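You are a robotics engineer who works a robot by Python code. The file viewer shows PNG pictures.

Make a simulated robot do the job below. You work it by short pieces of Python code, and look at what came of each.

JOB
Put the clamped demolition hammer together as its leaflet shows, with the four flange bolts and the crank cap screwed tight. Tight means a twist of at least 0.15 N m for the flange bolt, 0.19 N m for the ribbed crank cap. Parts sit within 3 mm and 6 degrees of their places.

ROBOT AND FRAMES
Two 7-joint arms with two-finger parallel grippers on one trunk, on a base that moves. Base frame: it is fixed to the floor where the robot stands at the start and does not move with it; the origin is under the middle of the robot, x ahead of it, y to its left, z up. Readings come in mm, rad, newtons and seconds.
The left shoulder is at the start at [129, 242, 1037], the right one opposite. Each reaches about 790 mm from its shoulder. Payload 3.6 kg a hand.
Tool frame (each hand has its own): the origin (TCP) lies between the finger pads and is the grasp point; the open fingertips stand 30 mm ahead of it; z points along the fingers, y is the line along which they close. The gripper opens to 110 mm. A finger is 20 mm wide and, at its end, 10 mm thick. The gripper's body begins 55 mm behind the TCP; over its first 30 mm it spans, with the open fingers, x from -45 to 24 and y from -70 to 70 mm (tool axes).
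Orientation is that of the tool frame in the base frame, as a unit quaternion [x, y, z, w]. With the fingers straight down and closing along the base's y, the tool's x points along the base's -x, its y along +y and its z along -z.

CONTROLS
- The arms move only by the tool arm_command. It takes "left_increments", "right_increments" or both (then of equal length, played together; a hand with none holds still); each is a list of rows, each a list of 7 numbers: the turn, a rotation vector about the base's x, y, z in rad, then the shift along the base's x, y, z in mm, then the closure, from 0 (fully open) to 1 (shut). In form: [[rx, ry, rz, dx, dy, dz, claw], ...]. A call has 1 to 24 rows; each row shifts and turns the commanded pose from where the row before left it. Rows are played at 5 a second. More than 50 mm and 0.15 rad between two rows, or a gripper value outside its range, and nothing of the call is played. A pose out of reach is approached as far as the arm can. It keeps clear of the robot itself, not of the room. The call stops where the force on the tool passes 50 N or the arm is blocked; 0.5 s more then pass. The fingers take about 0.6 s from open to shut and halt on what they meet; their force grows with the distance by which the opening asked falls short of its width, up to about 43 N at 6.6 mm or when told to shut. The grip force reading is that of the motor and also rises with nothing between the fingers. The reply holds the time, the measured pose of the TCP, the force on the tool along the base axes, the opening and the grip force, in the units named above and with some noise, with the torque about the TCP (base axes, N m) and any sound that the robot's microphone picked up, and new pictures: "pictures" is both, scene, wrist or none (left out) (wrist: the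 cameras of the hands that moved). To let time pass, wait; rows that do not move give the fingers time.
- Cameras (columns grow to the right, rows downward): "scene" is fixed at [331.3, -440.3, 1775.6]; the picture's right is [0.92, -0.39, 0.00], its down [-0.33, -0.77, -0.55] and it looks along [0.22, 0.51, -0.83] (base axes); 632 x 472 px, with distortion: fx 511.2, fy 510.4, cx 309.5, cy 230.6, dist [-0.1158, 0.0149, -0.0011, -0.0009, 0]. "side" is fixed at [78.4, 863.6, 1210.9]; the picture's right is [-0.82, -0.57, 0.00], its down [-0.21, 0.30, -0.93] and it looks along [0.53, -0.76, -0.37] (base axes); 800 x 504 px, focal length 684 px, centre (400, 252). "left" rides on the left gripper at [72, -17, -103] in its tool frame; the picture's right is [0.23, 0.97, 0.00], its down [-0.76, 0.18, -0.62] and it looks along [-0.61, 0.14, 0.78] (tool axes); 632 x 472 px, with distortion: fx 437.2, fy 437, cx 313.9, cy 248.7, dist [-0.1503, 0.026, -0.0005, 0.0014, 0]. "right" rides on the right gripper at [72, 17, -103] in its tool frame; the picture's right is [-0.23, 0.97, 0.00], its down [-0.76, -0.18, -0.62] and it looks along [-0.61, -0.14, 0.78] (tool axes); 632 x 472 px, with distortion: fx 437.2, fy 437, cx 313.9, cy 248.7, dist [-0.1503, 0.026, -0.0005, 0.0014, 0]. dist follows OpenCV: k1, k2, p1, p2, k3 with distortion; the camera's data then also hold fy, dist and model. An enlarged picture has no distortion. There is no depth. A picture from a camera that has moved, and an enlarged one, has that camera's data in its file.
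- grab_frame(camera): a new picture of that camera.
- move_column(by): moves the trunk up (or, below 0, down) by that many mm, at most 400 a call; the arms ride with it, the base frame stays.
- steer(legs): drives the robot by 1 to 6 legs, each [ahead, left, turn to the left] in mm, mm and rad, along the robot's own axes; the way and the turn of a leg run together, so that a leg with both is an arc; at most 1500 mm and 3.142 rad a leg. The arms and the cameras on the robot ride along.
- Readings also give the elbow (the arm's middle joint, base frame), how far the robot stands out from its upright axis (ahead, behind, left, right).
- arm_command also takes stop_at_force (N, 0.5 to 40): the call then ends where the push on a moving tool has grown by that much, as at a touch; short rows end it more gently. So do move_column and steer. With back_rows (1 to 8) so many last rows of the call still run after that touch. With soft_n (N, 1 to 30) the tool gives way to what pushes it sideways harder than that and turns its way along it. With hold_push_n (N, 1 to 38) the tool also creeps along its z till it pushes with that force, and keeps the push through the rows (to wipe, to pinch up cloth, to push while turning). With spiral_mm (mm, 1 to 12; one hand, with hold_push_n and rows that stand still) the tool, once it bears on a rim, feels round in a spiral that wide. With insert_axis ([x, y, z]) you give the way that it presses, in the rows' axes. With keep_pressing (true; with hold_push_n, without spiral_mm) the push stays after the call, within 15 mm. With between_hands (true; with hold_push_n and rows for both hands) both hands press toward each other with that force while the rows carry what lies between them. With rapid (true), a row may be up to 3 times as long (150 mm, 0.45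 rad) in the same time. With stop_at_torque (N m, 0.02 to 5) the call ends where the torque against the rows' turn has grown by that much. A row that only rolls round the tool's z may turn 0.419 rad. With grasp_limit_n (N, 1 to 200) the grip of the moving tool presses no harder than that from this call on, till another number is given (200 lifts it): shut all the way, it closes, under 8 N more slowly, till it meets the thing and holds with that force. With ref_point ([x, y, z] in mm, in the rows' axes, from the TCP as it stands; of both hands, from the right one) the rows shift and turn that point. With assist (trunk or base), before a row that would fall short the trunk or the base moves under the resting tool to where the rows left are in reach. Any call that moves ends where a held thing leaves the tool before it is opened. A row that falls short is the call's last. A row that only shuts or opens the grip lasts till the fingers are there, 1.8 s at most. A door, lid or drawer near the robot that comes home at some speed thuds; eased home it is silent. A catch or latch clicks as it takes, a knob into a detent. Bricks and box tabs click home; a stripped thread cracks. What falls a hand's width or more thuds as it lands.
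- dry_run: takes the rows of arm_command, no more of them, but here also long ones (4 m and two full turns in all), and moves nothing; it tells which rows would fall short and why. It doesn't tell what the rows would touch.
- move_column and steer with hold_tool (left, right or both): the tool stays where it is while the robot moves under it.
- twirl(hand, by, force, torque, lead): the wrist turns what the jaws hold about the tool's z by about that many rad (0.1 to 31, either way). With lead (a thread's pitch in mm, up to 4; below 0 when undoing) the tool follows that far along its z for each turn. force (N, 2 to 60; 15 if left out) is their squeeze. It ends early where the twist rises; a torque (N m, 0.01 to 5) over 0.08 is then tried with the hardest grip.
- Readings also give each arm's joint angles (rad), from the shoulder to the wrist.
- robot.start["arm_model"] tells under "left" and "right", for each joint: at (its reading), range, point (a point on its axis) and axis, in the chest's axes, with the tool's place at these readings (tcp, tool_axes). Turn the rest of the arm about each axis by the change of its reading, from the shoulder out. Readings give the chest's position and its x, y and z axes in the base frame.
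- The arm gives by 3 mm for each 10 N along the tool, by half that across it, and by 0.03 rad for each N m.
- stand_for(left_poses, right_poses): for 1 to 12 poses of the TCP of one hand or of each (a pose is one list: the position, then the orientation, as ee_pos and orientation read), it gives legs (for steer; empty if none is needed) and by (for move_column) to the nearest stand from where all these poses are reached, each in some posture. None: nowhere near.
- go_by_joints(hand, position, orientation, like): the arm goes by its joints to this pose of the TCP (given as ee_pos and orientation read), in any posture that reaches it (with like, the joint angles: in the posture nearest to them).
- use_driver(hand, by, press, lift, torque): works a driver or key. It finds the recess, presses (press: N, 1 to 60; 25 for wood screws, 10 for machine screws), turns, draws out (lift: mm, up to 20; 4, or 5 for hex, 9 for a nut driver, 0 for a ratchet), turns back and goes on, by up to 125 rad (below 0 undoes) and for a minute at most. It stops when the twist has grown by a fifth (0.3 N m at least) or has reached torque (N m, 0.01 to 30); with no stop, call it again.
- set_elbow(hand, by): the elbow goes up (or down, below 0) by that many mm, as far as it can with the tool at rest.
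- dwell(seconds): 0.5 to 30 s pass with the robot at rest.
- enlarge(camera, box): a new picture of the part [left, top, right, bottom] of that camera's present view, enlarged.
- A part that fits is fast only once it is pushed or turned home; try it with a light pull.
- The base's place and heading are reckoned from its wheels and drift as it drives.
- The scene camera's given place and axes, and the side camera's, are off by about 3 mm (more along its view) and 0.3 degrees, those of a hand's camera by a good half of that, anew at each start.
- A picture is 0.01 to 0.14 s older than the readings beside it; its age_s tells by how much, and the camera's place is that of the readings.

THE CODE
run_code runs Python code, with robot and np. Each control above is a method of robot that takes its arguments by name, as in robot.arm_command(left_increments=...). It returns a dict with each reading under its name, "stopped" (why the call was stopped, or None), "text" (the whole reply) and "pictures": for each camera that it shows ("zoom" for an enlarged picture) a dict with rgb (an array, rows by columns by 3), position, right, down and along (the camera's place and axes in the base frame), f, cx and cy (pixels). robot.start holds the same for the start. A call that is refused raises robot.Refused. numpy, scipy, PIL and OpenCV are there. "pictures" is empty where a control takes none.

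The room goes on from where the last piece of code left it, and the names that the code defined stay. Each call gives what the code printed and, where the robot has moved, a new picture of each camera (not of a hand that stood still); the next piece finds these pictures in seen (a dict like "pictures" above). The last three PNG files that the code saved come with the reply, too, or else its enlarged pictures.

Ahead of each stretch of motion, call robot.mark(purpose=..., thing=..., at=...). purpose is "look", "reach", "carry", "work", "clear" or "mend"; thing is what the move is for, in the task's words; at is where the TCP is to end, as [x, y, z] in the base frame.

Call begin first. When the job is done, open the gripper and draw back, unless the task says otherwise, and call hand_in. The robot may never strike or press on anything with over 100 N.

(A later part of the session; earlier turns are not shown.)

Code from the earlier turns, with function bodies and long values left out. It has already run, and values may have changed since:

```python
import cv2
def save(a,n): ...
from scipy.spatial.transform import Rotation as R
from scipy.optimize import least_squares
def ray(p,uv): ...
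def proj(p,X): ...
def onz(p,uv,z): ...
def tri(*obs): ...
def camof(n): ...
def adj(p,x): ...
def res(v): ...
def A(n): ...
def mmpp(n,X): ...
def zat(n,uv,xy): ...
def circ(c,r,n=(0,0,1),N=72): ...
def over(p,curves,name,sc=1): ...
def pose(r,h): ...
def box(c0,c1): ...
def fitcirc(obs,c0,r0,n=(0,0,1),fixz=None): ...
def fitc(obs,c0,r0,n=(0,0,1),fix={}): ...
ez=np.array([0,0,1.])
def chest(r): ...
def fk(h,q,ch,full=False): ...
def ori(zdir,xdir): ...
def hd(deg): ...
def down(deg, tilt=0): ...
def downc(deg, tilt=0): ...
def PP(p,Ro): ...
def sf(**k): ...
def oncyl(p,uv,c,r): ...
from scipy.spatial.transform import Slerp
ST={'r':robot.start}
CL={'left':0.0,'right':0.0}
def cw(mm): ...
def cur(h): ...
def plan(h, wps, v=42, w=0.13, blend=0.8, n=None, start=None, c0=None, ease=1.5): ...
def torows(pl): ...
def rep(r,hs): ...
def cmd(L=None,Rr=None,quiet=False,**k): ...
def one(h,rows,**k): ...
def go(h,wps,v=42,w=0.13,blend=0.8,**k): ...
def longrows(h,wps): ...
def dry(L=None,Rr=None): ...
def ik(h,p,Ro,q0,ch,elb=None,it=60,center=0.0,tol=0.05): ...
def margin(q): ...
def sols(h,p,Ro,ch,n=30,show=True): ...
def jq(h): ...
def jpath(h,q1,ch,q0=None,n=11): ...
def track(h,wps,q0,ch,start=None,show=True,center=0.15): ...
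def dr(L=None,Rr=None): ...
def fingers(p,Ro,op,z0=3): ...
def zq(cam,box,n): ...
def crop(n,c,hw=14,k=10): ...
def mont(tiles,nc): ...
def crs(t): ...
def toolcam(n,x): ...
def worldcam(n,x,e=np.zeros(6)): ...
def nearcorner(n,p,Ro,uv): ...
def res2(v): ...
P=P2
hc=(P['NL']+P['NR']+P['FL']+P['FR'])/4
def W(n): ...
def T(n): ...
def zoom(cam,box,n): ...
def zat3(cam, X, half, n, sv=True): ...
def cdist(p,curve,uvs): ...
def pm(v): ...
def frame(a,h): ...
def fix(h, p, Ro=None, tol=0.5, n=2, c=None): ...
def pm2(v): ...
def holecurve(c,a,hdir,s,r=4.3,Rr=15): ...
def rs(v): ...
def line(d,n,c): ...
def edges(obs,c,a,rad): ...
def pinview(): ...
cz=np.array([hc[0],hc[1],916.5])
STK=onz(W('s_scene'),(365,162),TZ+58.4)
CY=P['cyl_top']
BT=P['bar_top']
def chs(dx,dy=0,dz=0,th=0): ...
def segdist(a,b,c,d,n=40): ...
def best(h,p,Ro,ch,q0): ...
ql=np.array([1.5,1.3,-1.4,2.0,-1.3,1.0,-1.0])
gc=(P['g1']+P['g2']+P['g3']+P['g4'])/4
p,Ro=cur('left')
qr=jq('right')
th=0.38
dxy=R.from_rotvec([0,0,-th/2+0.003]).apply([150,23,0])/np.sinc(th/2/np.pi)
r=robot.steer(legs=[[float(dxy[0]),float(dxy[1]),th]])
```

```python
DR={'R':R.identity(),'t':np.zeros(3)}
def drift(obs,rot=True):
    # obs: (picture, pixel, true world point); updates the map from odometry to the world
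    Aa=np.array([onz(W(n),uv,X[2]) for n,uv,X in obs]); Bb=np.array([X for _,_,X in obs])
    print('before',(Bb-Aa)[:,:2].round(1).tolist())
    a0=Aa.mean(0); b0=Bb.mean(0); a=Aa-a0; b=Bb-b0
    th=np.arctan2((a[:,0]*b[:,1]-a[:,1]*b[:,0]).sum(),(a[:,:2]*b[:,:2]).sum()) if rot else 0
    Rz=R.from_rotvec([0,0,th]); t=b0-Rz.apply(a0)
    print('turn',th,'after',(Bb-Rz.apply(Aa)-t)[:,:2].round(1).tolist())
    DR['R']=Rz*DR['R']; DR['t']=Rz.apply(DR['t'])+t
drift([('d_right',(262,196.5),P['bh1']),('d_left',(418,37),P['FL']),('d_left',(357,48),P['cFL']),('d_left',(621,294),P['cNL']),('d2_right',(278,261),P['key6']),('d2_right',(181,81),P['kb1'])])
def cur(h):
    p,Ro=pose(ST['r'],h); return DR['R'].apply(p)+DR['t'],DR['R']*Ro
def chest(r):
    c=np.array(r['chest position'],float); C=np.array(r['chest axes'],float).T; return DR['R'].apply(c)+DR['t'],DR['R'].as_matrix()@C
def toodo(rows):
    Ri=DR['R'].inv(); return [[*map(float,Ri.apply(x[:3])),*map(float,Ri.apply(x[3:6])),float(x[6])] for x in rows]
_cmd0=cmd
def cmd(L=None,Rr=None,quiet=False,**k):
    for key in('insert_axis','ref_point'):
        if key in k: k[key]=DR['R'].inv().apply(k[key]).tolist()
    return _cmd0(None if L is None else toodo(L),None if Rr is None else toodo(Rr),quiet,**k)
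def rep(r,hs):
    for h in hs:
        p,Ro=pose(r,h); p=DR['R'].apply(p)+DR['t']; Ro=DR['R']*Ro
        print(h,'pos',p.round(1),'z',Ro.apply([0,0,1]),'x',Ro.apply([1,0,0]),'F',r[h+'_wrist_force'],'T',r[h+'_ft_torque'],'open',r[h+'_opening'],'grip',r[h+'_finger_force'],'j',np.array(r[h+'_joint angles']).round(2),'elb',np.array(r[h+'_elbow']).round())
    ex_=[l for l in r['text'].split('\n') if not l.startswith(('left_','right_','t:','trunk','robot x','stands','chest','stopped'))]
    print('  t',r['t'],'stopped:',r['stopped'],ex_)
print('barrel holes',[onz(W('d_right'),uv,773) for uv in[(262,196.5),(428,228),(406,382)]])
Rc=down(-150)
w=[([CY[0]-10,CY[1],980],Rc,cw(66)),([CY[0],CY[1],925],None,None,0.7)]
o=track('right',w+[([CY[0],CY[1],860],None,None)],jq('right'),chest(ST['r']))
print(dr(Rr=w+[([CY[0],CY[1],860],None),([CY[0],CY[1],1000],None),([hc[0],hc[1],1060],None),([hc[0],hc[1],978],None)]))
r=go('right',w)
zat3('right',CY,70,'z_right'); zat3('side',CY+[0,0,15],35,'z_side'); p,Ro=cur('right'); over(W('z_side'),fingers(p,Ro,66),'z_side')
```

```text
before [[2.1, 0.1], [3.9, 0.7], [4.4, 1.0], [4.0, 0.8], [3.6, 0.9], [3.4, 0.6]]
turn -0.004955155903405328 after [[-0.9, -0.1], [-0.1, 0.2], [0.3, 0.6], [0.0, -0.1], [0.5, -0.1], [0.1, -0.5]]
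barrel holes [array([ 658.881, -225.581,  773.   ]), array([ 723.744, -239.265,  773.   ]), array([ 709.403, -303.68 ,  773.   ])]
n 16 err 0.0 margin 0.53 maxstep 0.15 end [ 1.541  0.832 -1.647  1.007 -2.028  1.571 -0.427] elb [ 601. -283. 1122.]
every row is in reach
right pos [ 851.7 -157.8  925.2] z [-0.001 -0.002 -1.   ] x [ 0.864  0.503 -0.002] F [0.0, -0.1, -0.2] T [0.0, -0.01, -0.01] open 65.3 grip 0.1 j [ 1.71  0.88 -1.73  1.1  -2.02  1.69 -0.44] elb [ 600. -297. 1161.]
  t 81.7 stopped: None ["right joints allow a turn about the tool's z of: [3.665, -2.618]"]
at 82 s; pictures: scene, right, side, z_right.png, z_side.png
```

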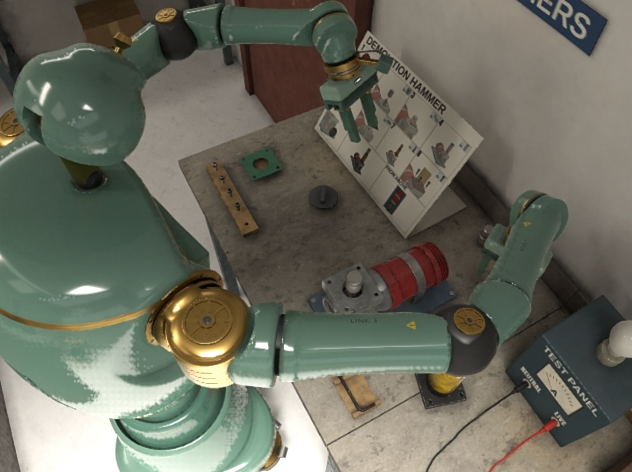

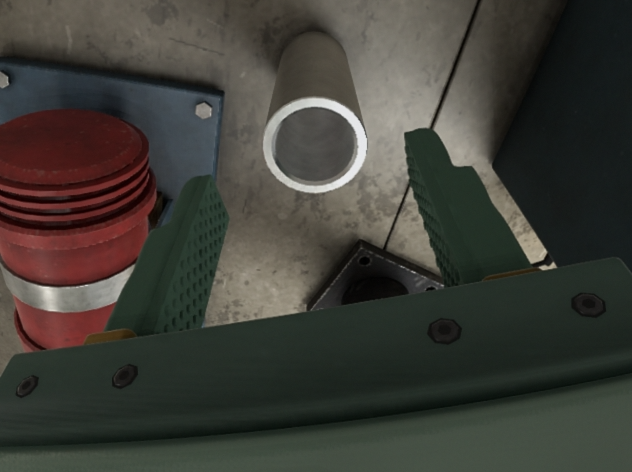

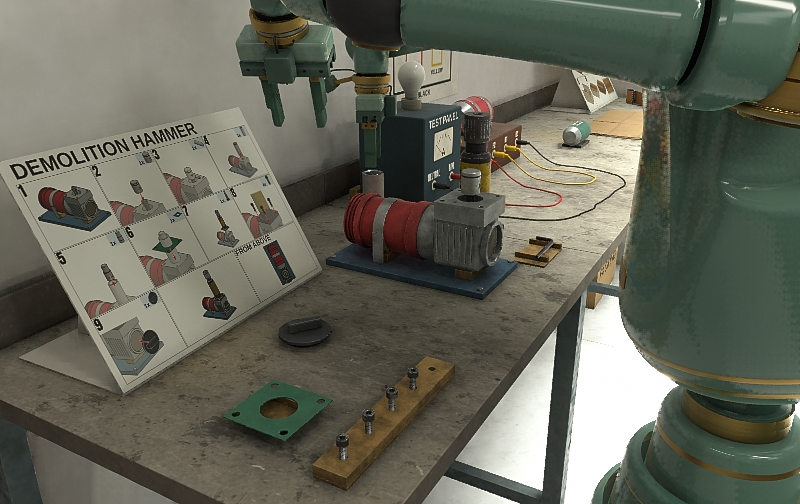

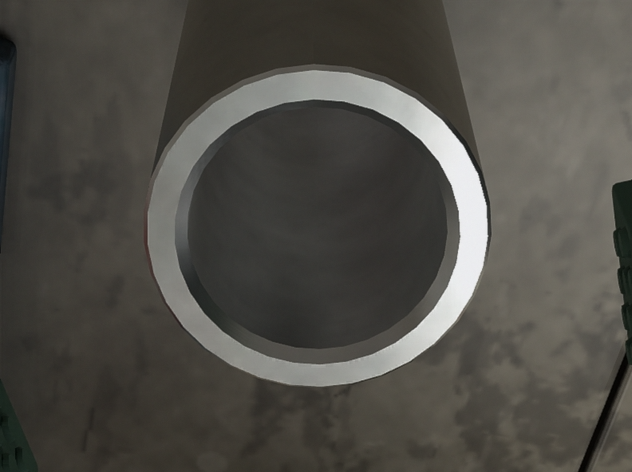

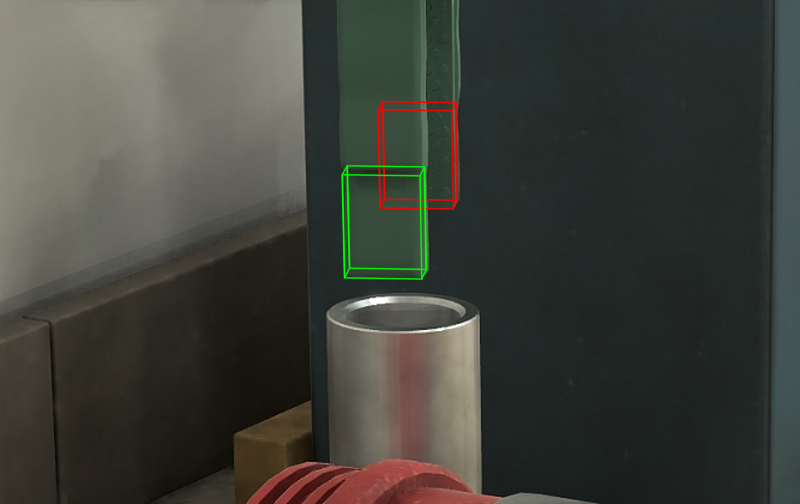

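```python
f=fitc([(W('z_right'),[(148,228),(487,228),(318,70),(316,385),(195,117),(440,118),(195,338),(436,340)])],CY,20,fix={2:CY[2]}); print(f,CY)
print(fitc([(W('z_right'),[(188,228),(447,232),(318,348),(225,315),(410,318)])],CY-[0,0,1.5],15.5,fix={2:CY[2]-1.5}))
pcy=np.array([f[0][0],f[0][1],860])
r=go('right',[(pcy,Rc,cw(56))],v=25,quiet=True)
r=cmd(Rr=[[0]*6+[1.0]])
cyl_grip=cur('right')
zat3('right',CY,110,'z1_right')
robot.mark(purpose='carry',thing='cylinder',at=[float(hc[0]),float(hc[1]),980])
r=go('right',[(cur('right')[0]+[0,0,35],None,None)],v=18)
zat3('right',CY+[0,0,35],110,'z2_right')
```

```text
(array([ 852.953, -158.898,  873.98 ,   20.006]), np.float64(0.43638748231625196)) [ 852.537 -159.188  873.98 ]
(array([ 852.617, -159.119,  872.48 ,   15.444]), np.float64(1.590033316073547))
right pos [ 851.9 -157.9  859.8] z [ 0.002  0.001 -1.   ] x [0.867 0.498 0.002] F [-1.6, 0.1, 0.3] T [0.03, 0.04, 0.01] open 39.7 grip 42.8 j [ 1.57  0.83 -1.7   1.02 -1.99  1.54 -0.41] elb [ 598. -283. 1128.]
  t 84.0 stopped: None ["right joints allow a turn about the tool's z of: [3.491, -2.618]"]
right pos [ 852.7 -160.1  894.6] z [ 0.004  0.001 -1.   ] x [0.867 0.498 0.004] F [-0.3, 0.0, -4.6] T [0.04, -0.01, -0.03] open 39.7 grip 42.8 j [ 1.64  0.87 -1.71  1.07 -2.01  1.62 -0.42] elb [ 596. -291. 1147.]
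  t 85.2 stopped: None ["right joints allow a turn about the tool's z of: [3.491, -2.618]"]
at 85 s; pictures: scene, right, side, z1_right.png, z2_right.png
```

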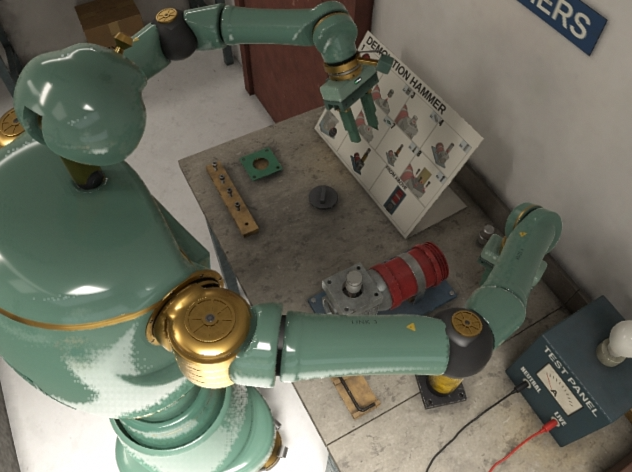

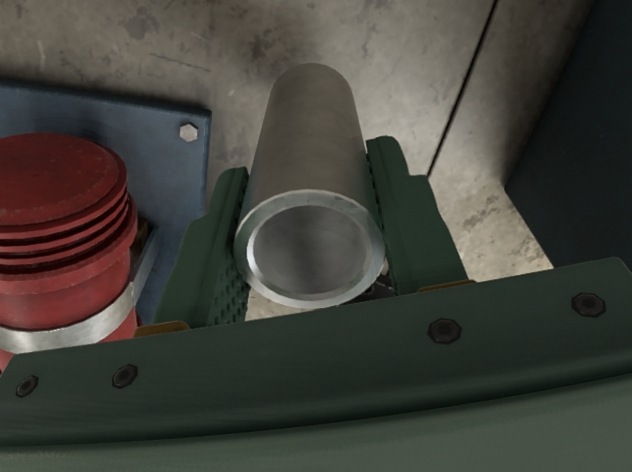

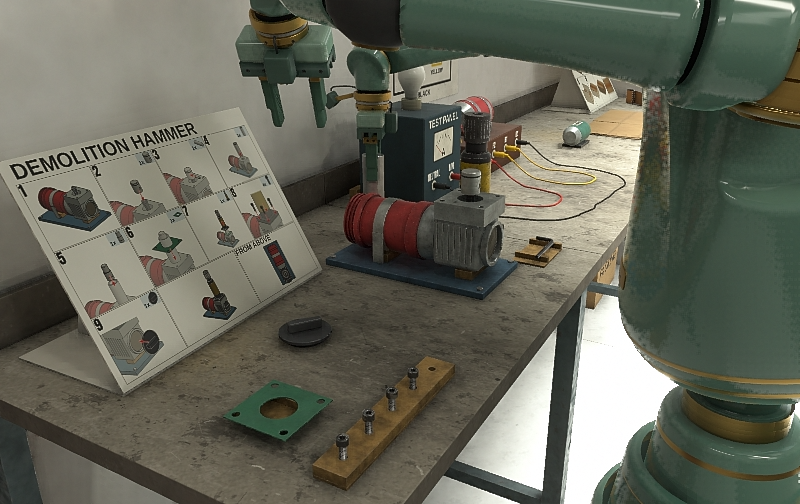

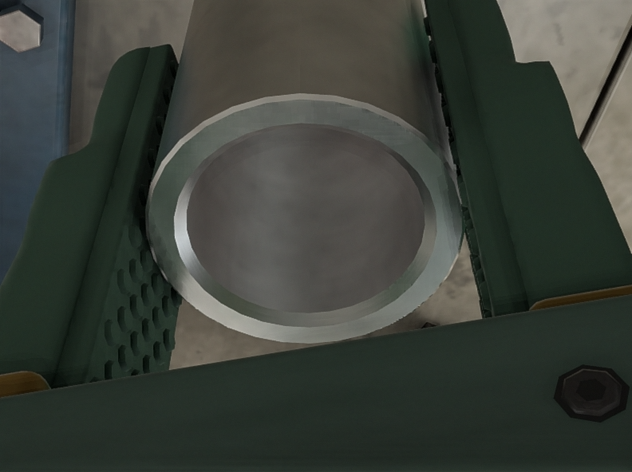

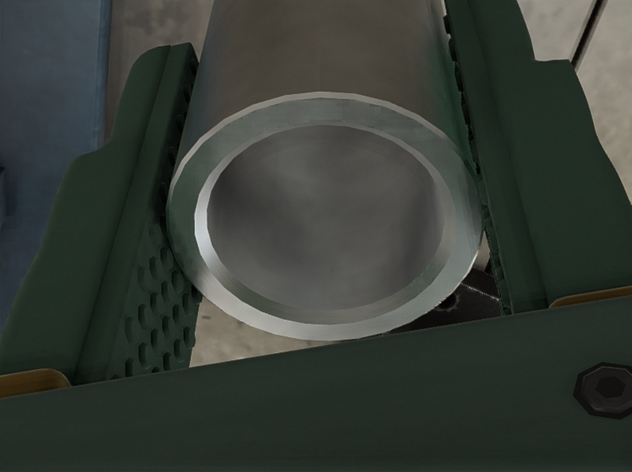

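```python
f=fitc([(T('z2_right'),[(170,215),(481,222),(325,98),(325,339),(215,130),(435,132),(215,302),(437,303)])],[0,0,-14],20,fix={3:20.0}); print(f)
cy_t=f[0][:3].copy()
tg=np.array([hc[0],hc[1],947.3+114.3])-Rc.apply(cy_t)
p,Ro=cur('right')
r=go('right',[(p+[-10,0,120],None,None),(tg+[25,-10,22],Rc,None),(tg+[0,0,14],None,None,0.6),(tg,None,None,0.35)]); print(tg)
X=np.array([hc[0],hc[1],945])
zat3('right',X,75,'q_right'); zat3('side',X+[0,0,25],50,'q_side'); zat3('scene',X,30,'q_scene')
```

```text
(array([  0.396,  -0.018, -13.652,  20.   ]), np.float64(0.7298513236853833))
right pos [ 581.1  -56.1 1049. ] z [-0.003 -0.003 -1.   ] x [ 0.866  0.5   -0.004] F [-0.1, 0.4, -5.4] T [-0.02, 0.03, 0.0] open 39.7 grip 42.9 j [ 1.99  1.05 -1.58  2.3  -2.01  2.03  0.44] elb [ 570. -342. 1210.]
  t 88.1 stopped: None ["right joints allow a turn about the tool's z of: [2.967, -3.491]"]
[ 581.83   -56.836 1047.948]
at 88 s; pictures: scene, right, side, q_right.png, q_side.png, q_scene.png
```

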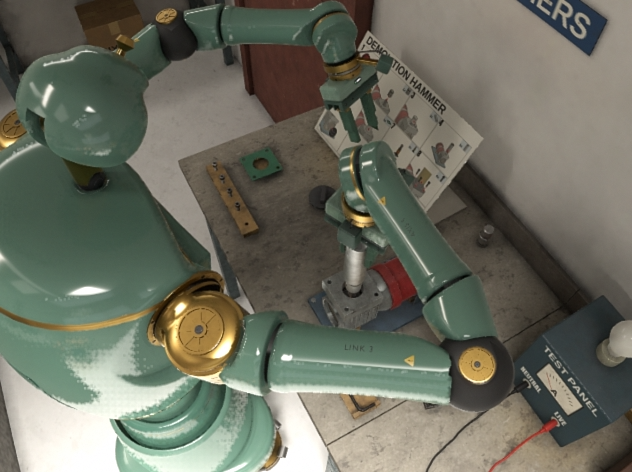

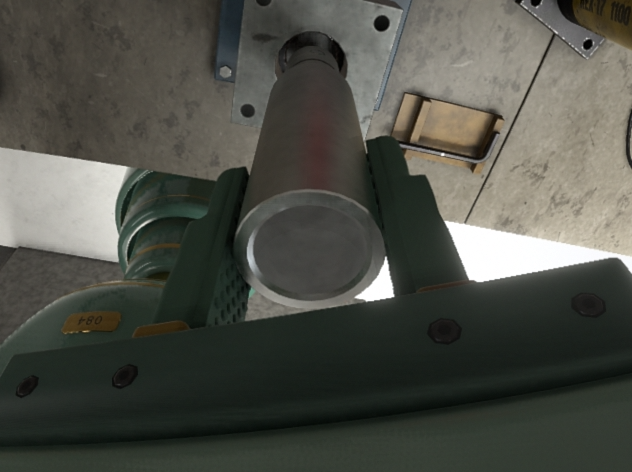

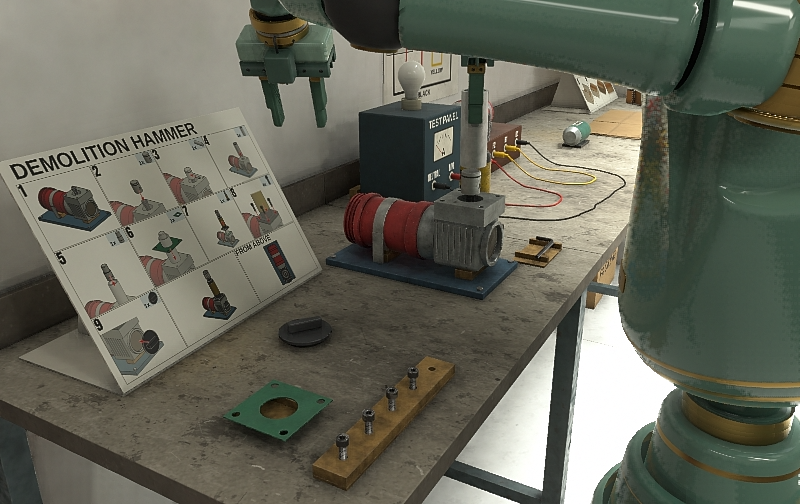

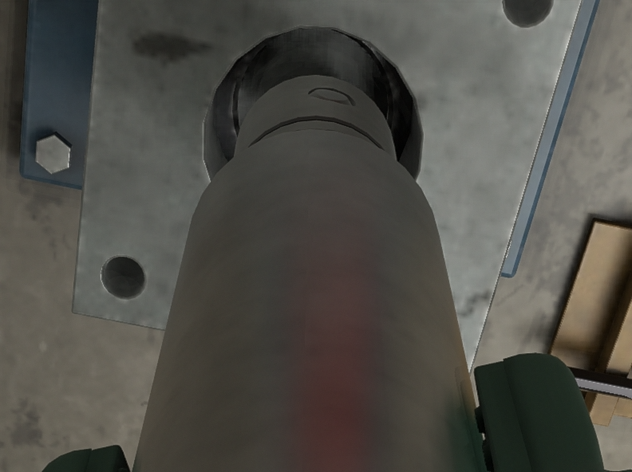

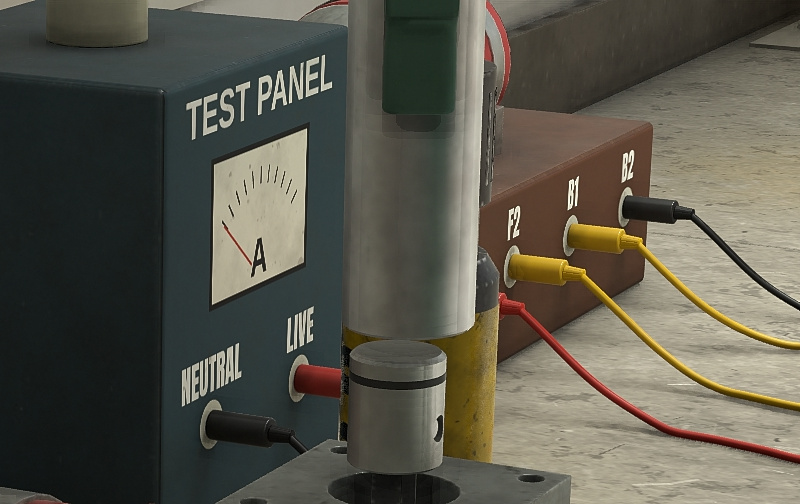

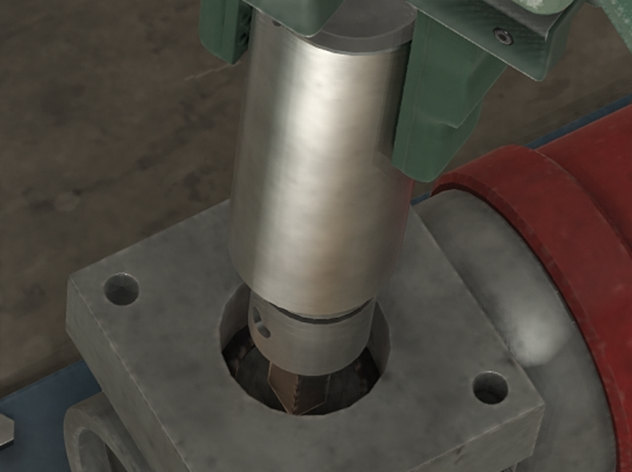

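```python
from scipy.ndimage import map_coordinates, gaussian_filter
def sil(cam,c,a,rad,s):
    X=c+s*a; v=X-cam['position']; v=v-a*(v@a); D=np.linalg.norm(v); v/=D; n=np.cross(a,v); k=rad/D
    return [X+rad*(sg*n*np.sqrt(1-k*k)-k*v) for sg in(1,-1)]
def findedges(cam,c,a,rad,ss,win=14,sides=(0,1)):
    im=gaussian_filter(cam['rgb'].astype(float),(1.0,1.0,0)); out=[]
    for s in ss:
        for i in sides:
            u0=proj(cam,sil(cam,c,a,rad,s)[i]); u1=proj(cam,sil(cam,c,a,rad,s+1)[i]); t=(u1-u0)/np.linalg.norm(u1-u0); n=np.array([-t[1],t[0]])
            k=np.arange(-win,win+.01,0.25); pr=0
            for j in(-4,-2,0,2,4):
                q=u0+j*t+k[:,None]*n; pr=pr+np.stack([map_coordinates(im[...,ch_],[q[:,1],q[:,0]],order=1,mode='nearest') for ch_ in range(3)],1)/5
            g=np.linalg.norm(np.gradient(pr,axis=0),axis=1); m=np.argmax(g); u=u0+k[m]*n
            if 0<m<len(k)-1 and 3<u[0]<im.shape[1]-3 and 3<u[1]<im.shape[0]-3 and g[m]>0.35: out.append(u)
    return out
def fitcyl(obs,c,a,rad,prior=0.02):
    # obs: (camera, edge pixels); c is kept at its height
    def ca(v):
        aa=a+np.array([v[2],v[3],0]); return c+[v[0],v[1],0],aa/np.linalg.norm(aa)
    s=least_squares(lambda v:np.r_[edges(obs,*ca(v),v[4]),v[2:4]/prior,(v[4]-rad)/0.3],[0,0,0,0,rad],loss='cauchy',f_scale=1.0,x_scale=[1,1,.01,.01,1])
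    return (*ca(s.x),s.x[4],np.round(s.fun[:-3],1))
def showpts(cam,uvs,name,curves=()):
    q=dict(cam); im=cam['rgb'].copy()
    for u in uvs: cv2.circle(im,(int(round(u[0])),int(round(u[1]))),2,(255,0,255),-1)
    q['rgb']=im; over(q,list(curves),name)
c=np.array([hc[0]-2.5,hc[1]-1,948.]); a=ez.copy()
E={'q_side':findedges(W('q_side'),c,a,20.4,np.arange(8,95,8),win=9),'q_scene':findedges(W('q_scene'),c,a,20.4,np.arange(6,70,8),win=12),'q_right':findedges(W('q_right'),c,a,20.4,np.arange(10,70,8),win=14)}
for names in(['q_side','q_scene'],['q_side','q_right']):
    c1,a1,r1,e=fitcyl([(W(n),E[n]) for n in names],c,a,20.4); print(names,c1-hc,a1,r1,e)
for n in E: showpts(W(n),E[n],'o_'+n,[circ([hc[0],hc[1],939.3],13.5),circ(hc,20.8),circ(c1,20.3,a1)])
```

```text
['q_side', 'q_scene'] [-1.505 -1.96  53.449] [0.007 0.006 1.   ] 20.477935675327842 [ -6.6   0.1  -7.   -0.1   0.3   0.3   0.3   1.    0.6   0.1   0.1   0.1  -6.6   0.    0.1   0.3   0.6   0.3   0.4   0.3   0.1   0.3  -0.6  -4.6
  -0.2  -4.4  -0.1  -4.3   4.4  -5.3  -0.3  -5.2  -0.9 -16.3  -0.2 -16.3   0.1 -13.1]
['q_side', 'q_right'] [-2.419  0.305 53.449] [ 0.008 -0.003  1.   ] 20.725999552733047 [-8.3  0.  -8.7 -0.3 -1.3  0.1 -1.2  0.7 -0.9 -0.3 -1.3 -0.4 -7.9 -0.5 -1.1 -0.3 -0.5 -0.4 -0.7 -0.5 -0.8 -0.5  0.7 -0.1  0.3  0.2  0.3  0.6 -0.1
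  0.8 -0.3  1.   3.5  1.3  1.9  0.4]
at 88 s; pictures: o_q_side.png, o_q_scene.png, o_q_right.png
```

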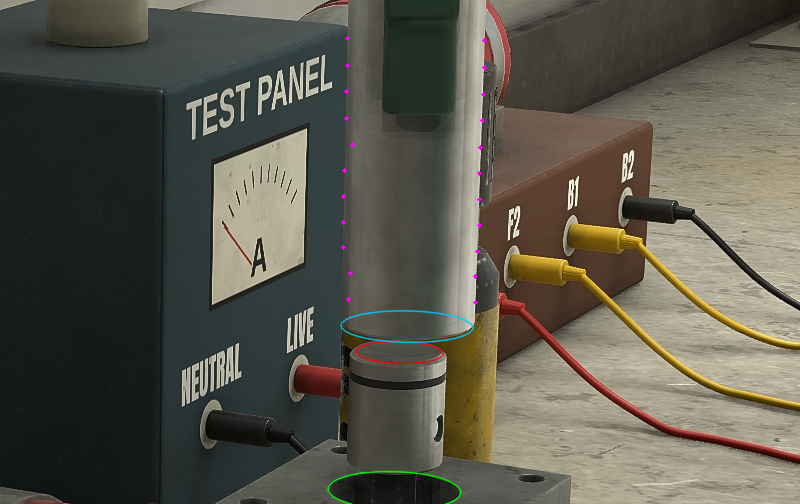

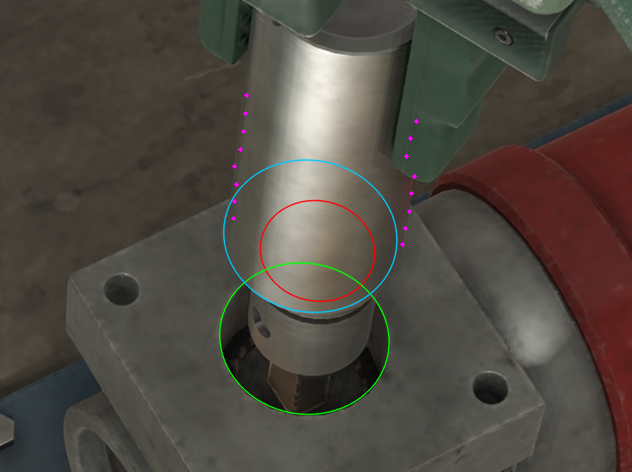

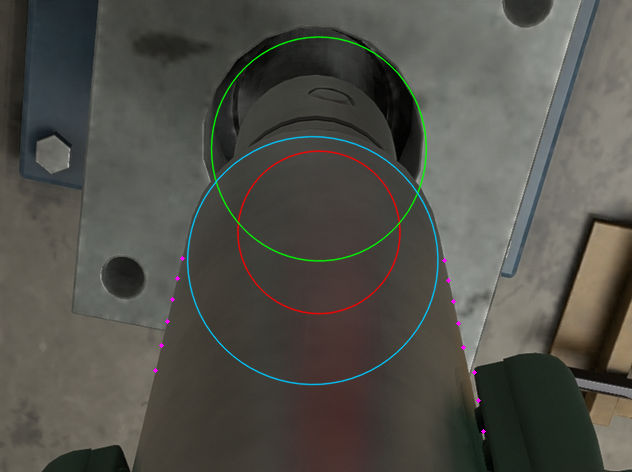

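```python
def trim(h,cpt,a,target,dz,n=2,adir=None,**k):
    # turn axis a upright about the point cpt and move that point sideways onto target, while going dz
    p,Ro=cur(h); rv=np.cross(a,ez if adir is None else adir); d=np.array([target[0]-cpt[0],target[1]-cpt[1],dz])-(R.from_rotvec(rv).apply(cpt-p)-(cpt-p))
    return one(h,[[*map(float,rv/n),*map(float,d/n),CL[h]] for _ in range(n)],**k)
r=trim('right',hc+[-1.5,-1.96,53.4],np.array([0.007,0.006,1]),hc+[0.15,0,0],-7)
def cylfit(z,rad=20.45,s1=np.arange(8,80,6),s2=np.arange(6,60,6),c=None,half=(40,28),win=(7,9)):
    c=np.array([hc[0],hc[1],z]) if c is None else c
    zat3('side',c+[0,0,25],half[0],'q_side',sv=False); zat3('scene',c+[0,0,10],half[1],'q_scene',sv=False)
    E={'q_side':findedges(W('q_side'),c,ez,rad,s1,win=win[0]),'q_scene':findedges(W('q_scene'),c,ez,rad,s2,win=win[1])}
    c1,a1,r1,e=fitcyl([(W(n),E[n]) for n in E],c,ez,rad); print(c1-hc,a1,r1,e)
    for n in E: showpts(W(n),E[n],'o_'+n,[circ(c1,r1,a1)])
    return c1,a1
c1,a1=cylfit(942)
```

```text
right pos [ 581.4  -54.4 1041.6] z [-0.001  0.002 -1.   ] x [0.867 0.498 0.001] F [0.6, 0.2, -5.0] T [-0.02, 0.03, 0.0] open 39.7 grip 43.0 j [ 1.97  1.05 -1.58  2.3  -2.02  2.    0.45] elb [ 567. -347. 1207.]
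  t 88.9 stopped: None ["right joints allow a turn about the tool's z of: [3.142, -3.491]"]
[-0.78   0.255 47.449] [0.004 0.003 1.   ] 19.77750695595245 [-0.2 -0.5 -0.5 -0.3 -0.1 -0.2 -0.5 -0.3 -0.8 -0.5  6.6 -0.3 -0.6  0.   0.  -0.3 -0.3 -0.2 -0.7 -0.3  6.7 -0.2 -0.4 -0.3  0.8  0.5  0.9  0.5  0.7
  0.8  0.5  0.8  4.8  0.1  4.9  1.5  0.3 14.5 -0.1  0.2]
at 89 s; pictures: scene, right, side, o_q_side.png, o_q_scene.png
```

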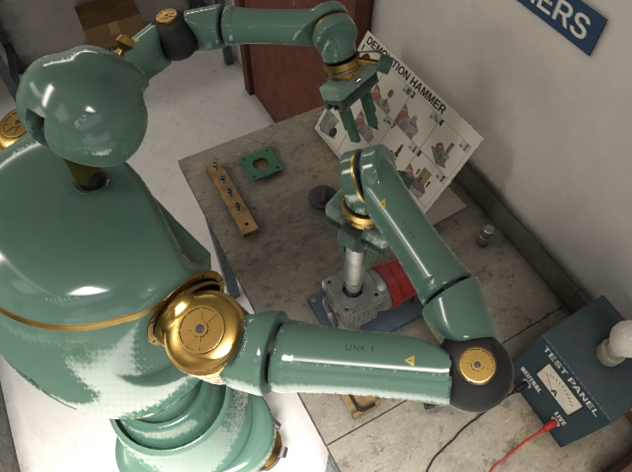

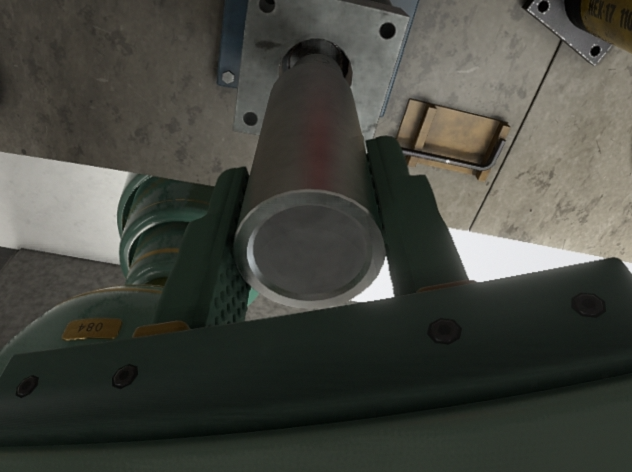

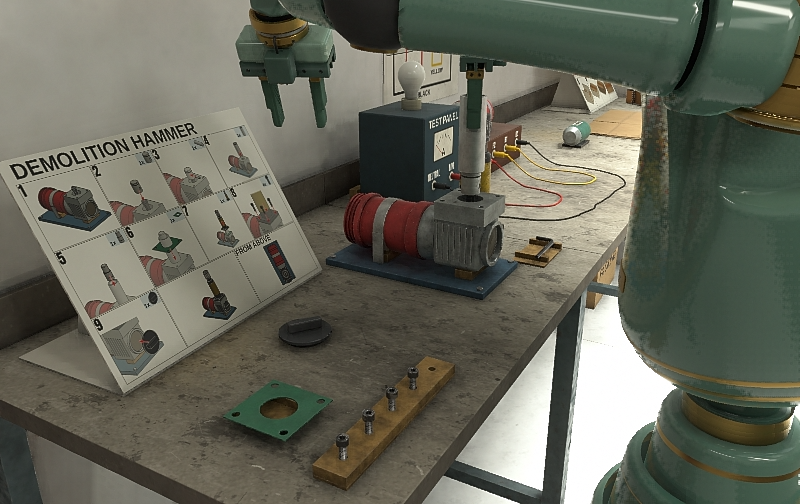

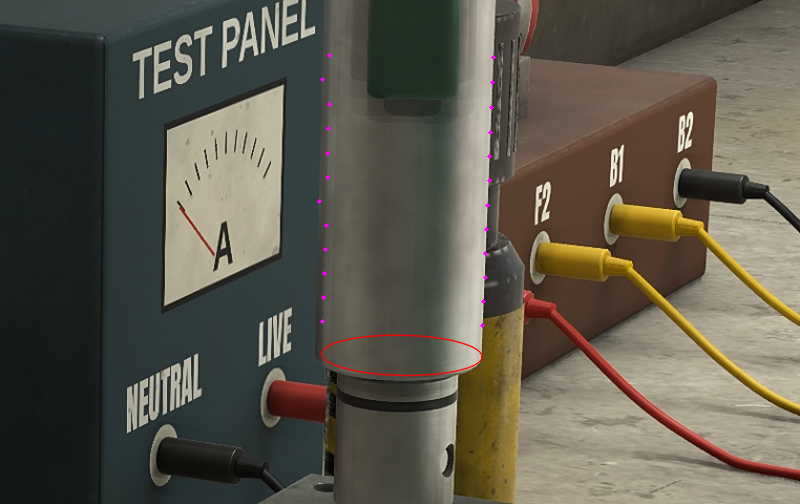

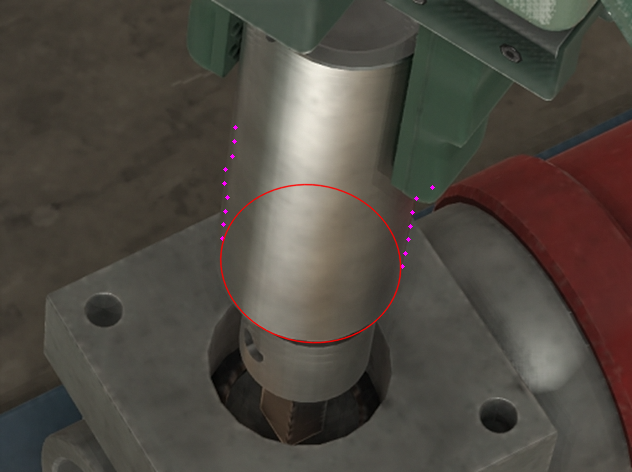

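```python
r=cmd(Rr=line([0.2,0.1,-2],1,1.0)+line([0,0,-6],3,1.0)+line([0,0,-64],14,1.0),stop_at_force=9)
zat3('side',hc+[0,0,20],35,'q_side'); zat3('scene',hc+[0,0,10],28,'q_scene')
```

```text
right pos [584.1 -54.7 970.4] z [ 0.004 -0.001 -1.   ] x [0.867 0.498 0.003] F [-0.2, -4.0, -1.3] T [-0.2, 0.03, 0.0] open 39.9 grip 42.9 j [ 1.8   1.06 -1.66  2.33 -2.16  1.85  0.54] elb [ 569. -348. 1175.]
  t 92.8 stopped: None ["right joints allow a turn about the tool's z of: [2.967, -3.665]"]
at 93 s; pictures: scene, right, side, q_side.png, q_scene.png
```

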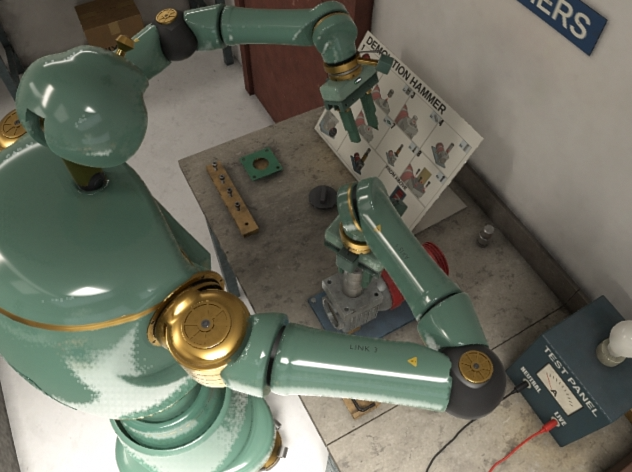

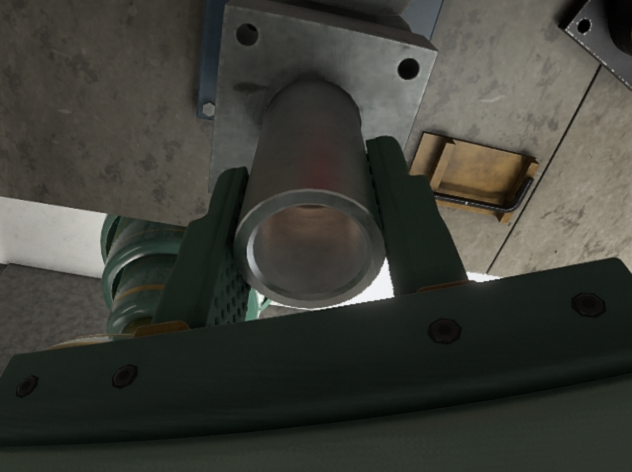

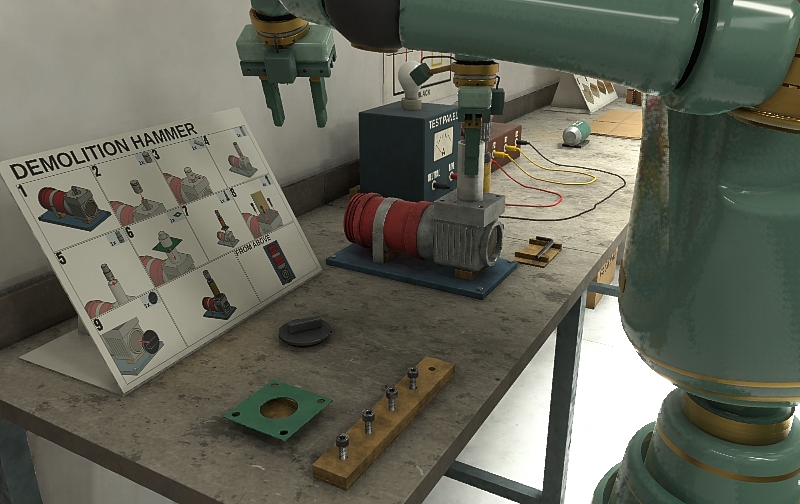

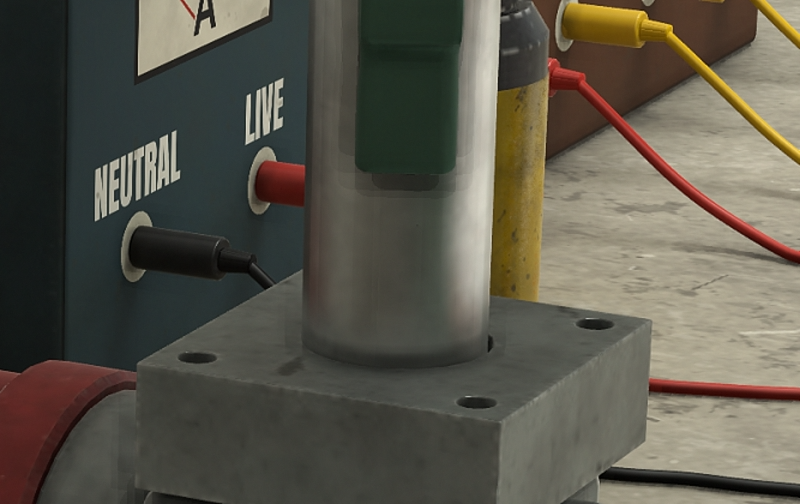

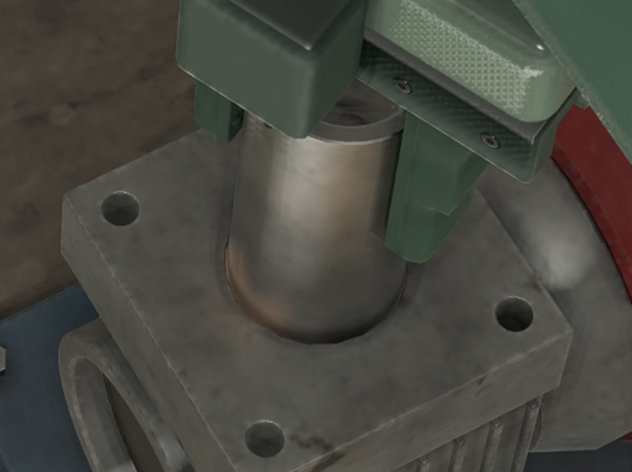

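```python
r=cmd(Rr=line([0,-0.6,-2],1,1.0)+line([0,0,-12],6,1.0),stop_at_force=14)
```

```text
right pos [584.2 -54.7 970.5] z [ 0.002  0.001 -1.   ] x [0.867 0.498 0.002] F [-1.9, -2.8, -3.6] T [-0.17, 0.08, 0.03] open 39.9 grip 43.0 j [ 1.8   1.06 -1.65  2.32 -2.16  1.85  0.53] elb [ 569. -344. 1176.]
  t 94.1 stopped: stopped in row 4 (right hand): the force on the tool changed by as much as was asked; the commanded pose now lies on the row's line, as far along as the tool got ["right joints allow a turn about the tool's z of: [2.967, -3.665]"]
at 94 s; pictures: scene, side
```

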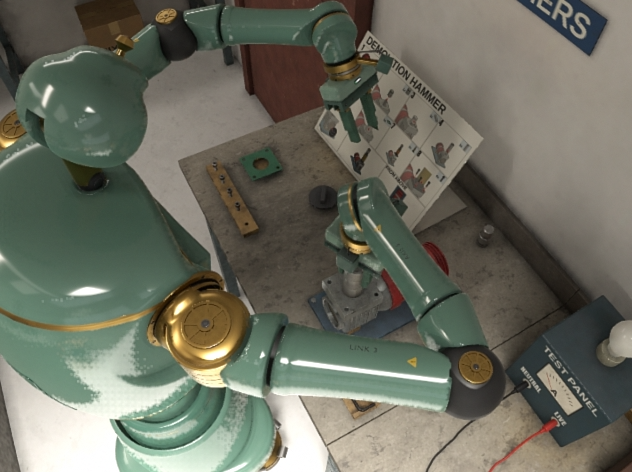

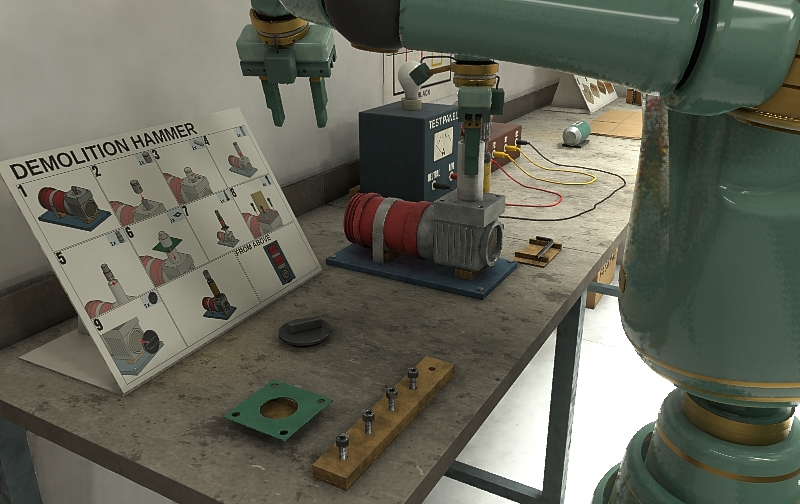

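```python
o_,d_=ray(W('h_scene'),(285,219)); e_=o_[:2]-hc[:2]; a_=d_[:2]@d_[:2]; b_=e_@d_[:2]; t_=(-b_+np.sqrt(b_*b_-a_*(e_@e_-20.8**2)))/a_; print('shoulder z',(o_+t_*d_)[2])
Rs=downc(15,35); pst=STK-[0,0,16]-Rs.apply([-10,0,30])
p,Ro=cur('right')
w=[(p+[0,0,70],None,None),(p+[90,10,85],Slerp([0,1],R.concatenate([Ro,Rs]))(0.25),None),(pst+[-15,0,90],Rs,cw(50)),(pst+[0,0,35],None,None,0.6)]
Rs2=downc(100,35); pst2=np.array([hc[0],hc[1],984+8+58.4-16])-Rs2.apply([-10,0,30])
print(dr(Rr=w+[(pst,None),(pst+[-20,0,130],None),(pst2+[30,0,25],Rs2),(pst2,None),(pst2-[0,0,50],None)]))
o=track('right',w+[(pst,None,None)],jq('right'),chest(ST['r']))
robot.mark(purpose='clear',thing='cylinder',at=(p+[0,0,70]).tolist())
r=cmd(Rr=[[0]*6+[cw(58)]],quiet=True)
robot.mark(purpose='reach',thing='striker',at=pst.tolist())
r=go('right',w); print(pst+[0,0,35])
zat3('right',STK,70,'q_right'); zat3('side',hc+[0,0,50],50,'q_side')
```

```text
shoulder z 868.0740703336006
every row is in reach
n 17 err 0.0 margin 0.20 maxstep 0.17 end [ 1.455  0.53  -1.662  0.827 -2.188  0.821  0.44 ] elb [ 615. -193. 1083.]
right pos [948.4 -13.9 866.9] z [ 0.557  0.149 -0.817] x [0.789 0.214 0.577] F [-0.2, 0.9, -0.2] T [-0.03, 0.03, -0.01] open 51.0 grip 0.0 j [ 1.44  0.58 -1.48  0.93 -2.35  0.98  0.38] elb [ 610. -207. 1087.]
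  t 98.9 stopped: None ["right joints allow a turn about the tool's z of: [2.967, -3.665]"]
[948.088 -13.752 867.41 ]
at 99 s; pictures: scene, right, side, q_right.png, q_side.png
```

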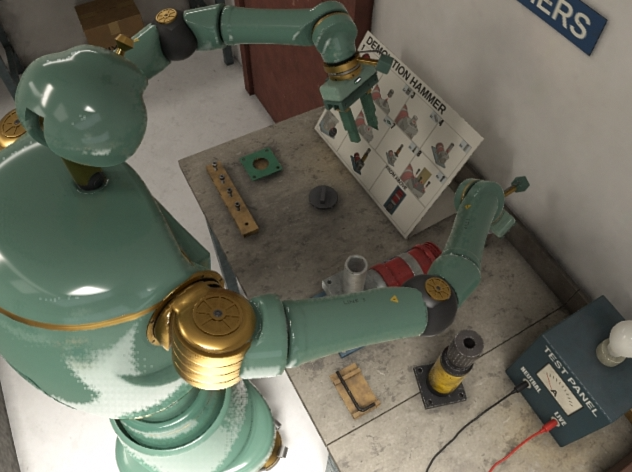

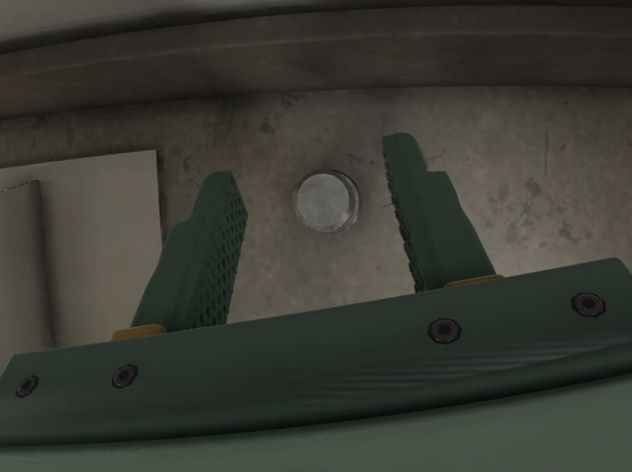

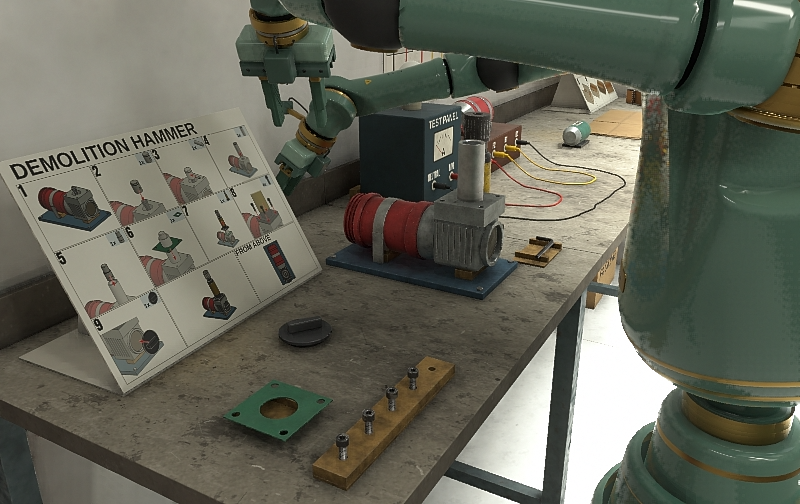

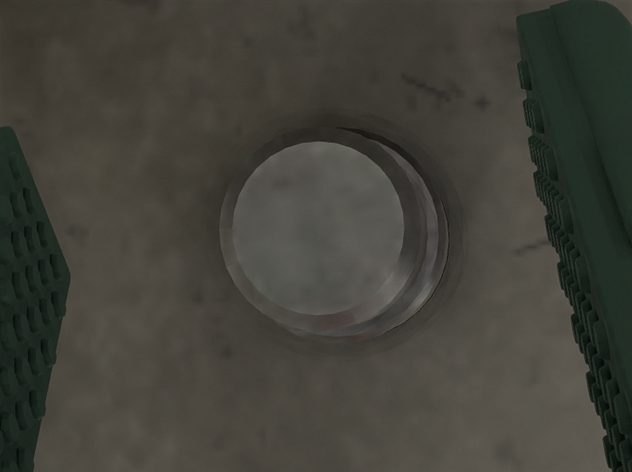

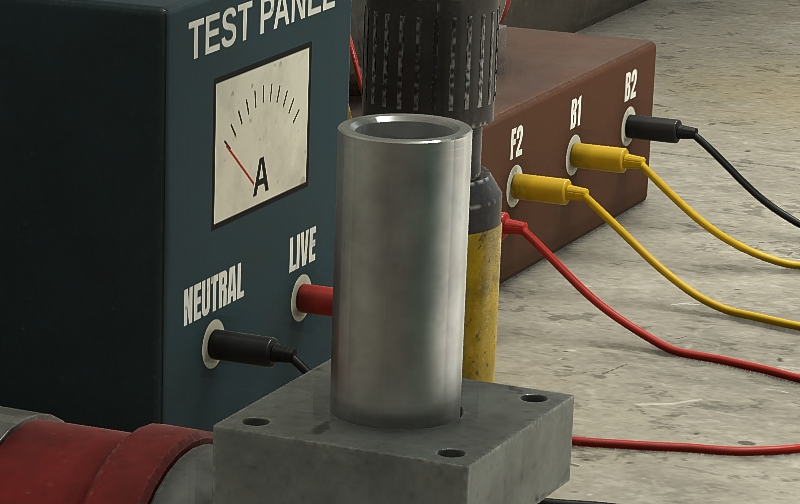

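```python
st_=onz(W('q_right'),(319,228),818.1); print(st_,STK)
zat3('scene',[hc[0],hc[1],984],20,'q_scene',sv=False)
cyt=tri((W('q_side'),(405,127)),(W('q_scene'),tuple(proj(W('q_scene'),[hc[0],hc[1],984])))); print(cyt)
pst=st_-[0,0,16]-Rs.apply([-10,0,30])
r=go('right',[(pst,Rs,cw(40))],v=16,quiet=True)
r=cmd(Rr=[[0]*6+[1.0]])
p,Ro=cur('right'); stk_t=Ro.inv().apply(st_-p); stk_t[1]=0; stk_a=Ro.inv().apply(-ez); print(stk_t,stk_a)
zat3('right',st_,70,'z1_right')
robot.mark(purpose='carry',thing='striker',at=(pst2-[0,0,48]).tolist())
r=go('right',[(p+[0,0,30],None,None)],v=18)
zat3('right',st_+[0,0,30],70,'z2_right'); over(W('q_scene'),[circ([hc[0],hc[1],984],20.4),circ([hc[0],hc[1],984],16.8)],'o1')
```

```text
[958.405 -11.422 818.1  ] [956.796 -11.419 818.1  ]
(array([582.409, -56.558, 984.399]), array([0.394, 0.394]))
right pos [947.9 -13.6 833.3] z [ 0.556  0.147 -0.818] x [0.79  0.215 0.575] F [-0.4, 0.2, -0.1] T [-0.03, 0.0, -0.04] open 24.0 grip 42.8 j [ 1.38  0.53 -1.47  0.82 -2.33  0.89  0.37] elb [ 607. -196. 1069.]
  t 100.7 stopped: None ["right joints allow a turn about the tool's z of: [2.967, -3.491]"]
[-0.024  0.    18.562] [-0.575 -0.003  0.818]
right pos [948.6 -14.1 862.3] z [ 0.554  0.149 -0.819] x [0.791 0.214 0.574] F [0.1, 0.2, -2.9] T [0.01, -0.02, 0.0] open 23.9 grip 42.8 j [ 1.43  0.57 -1.48  0.9  -2.34  0.96  0.37] elb [ 609. -207. 1083.]
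  t 101.8 stopped: None ["right joints allow a turn about the tool's z of: [2.967, -3.491]"]
at 102 s; pictures: scene, right, side, z1_right.png, z2_right.png, o1.png
```

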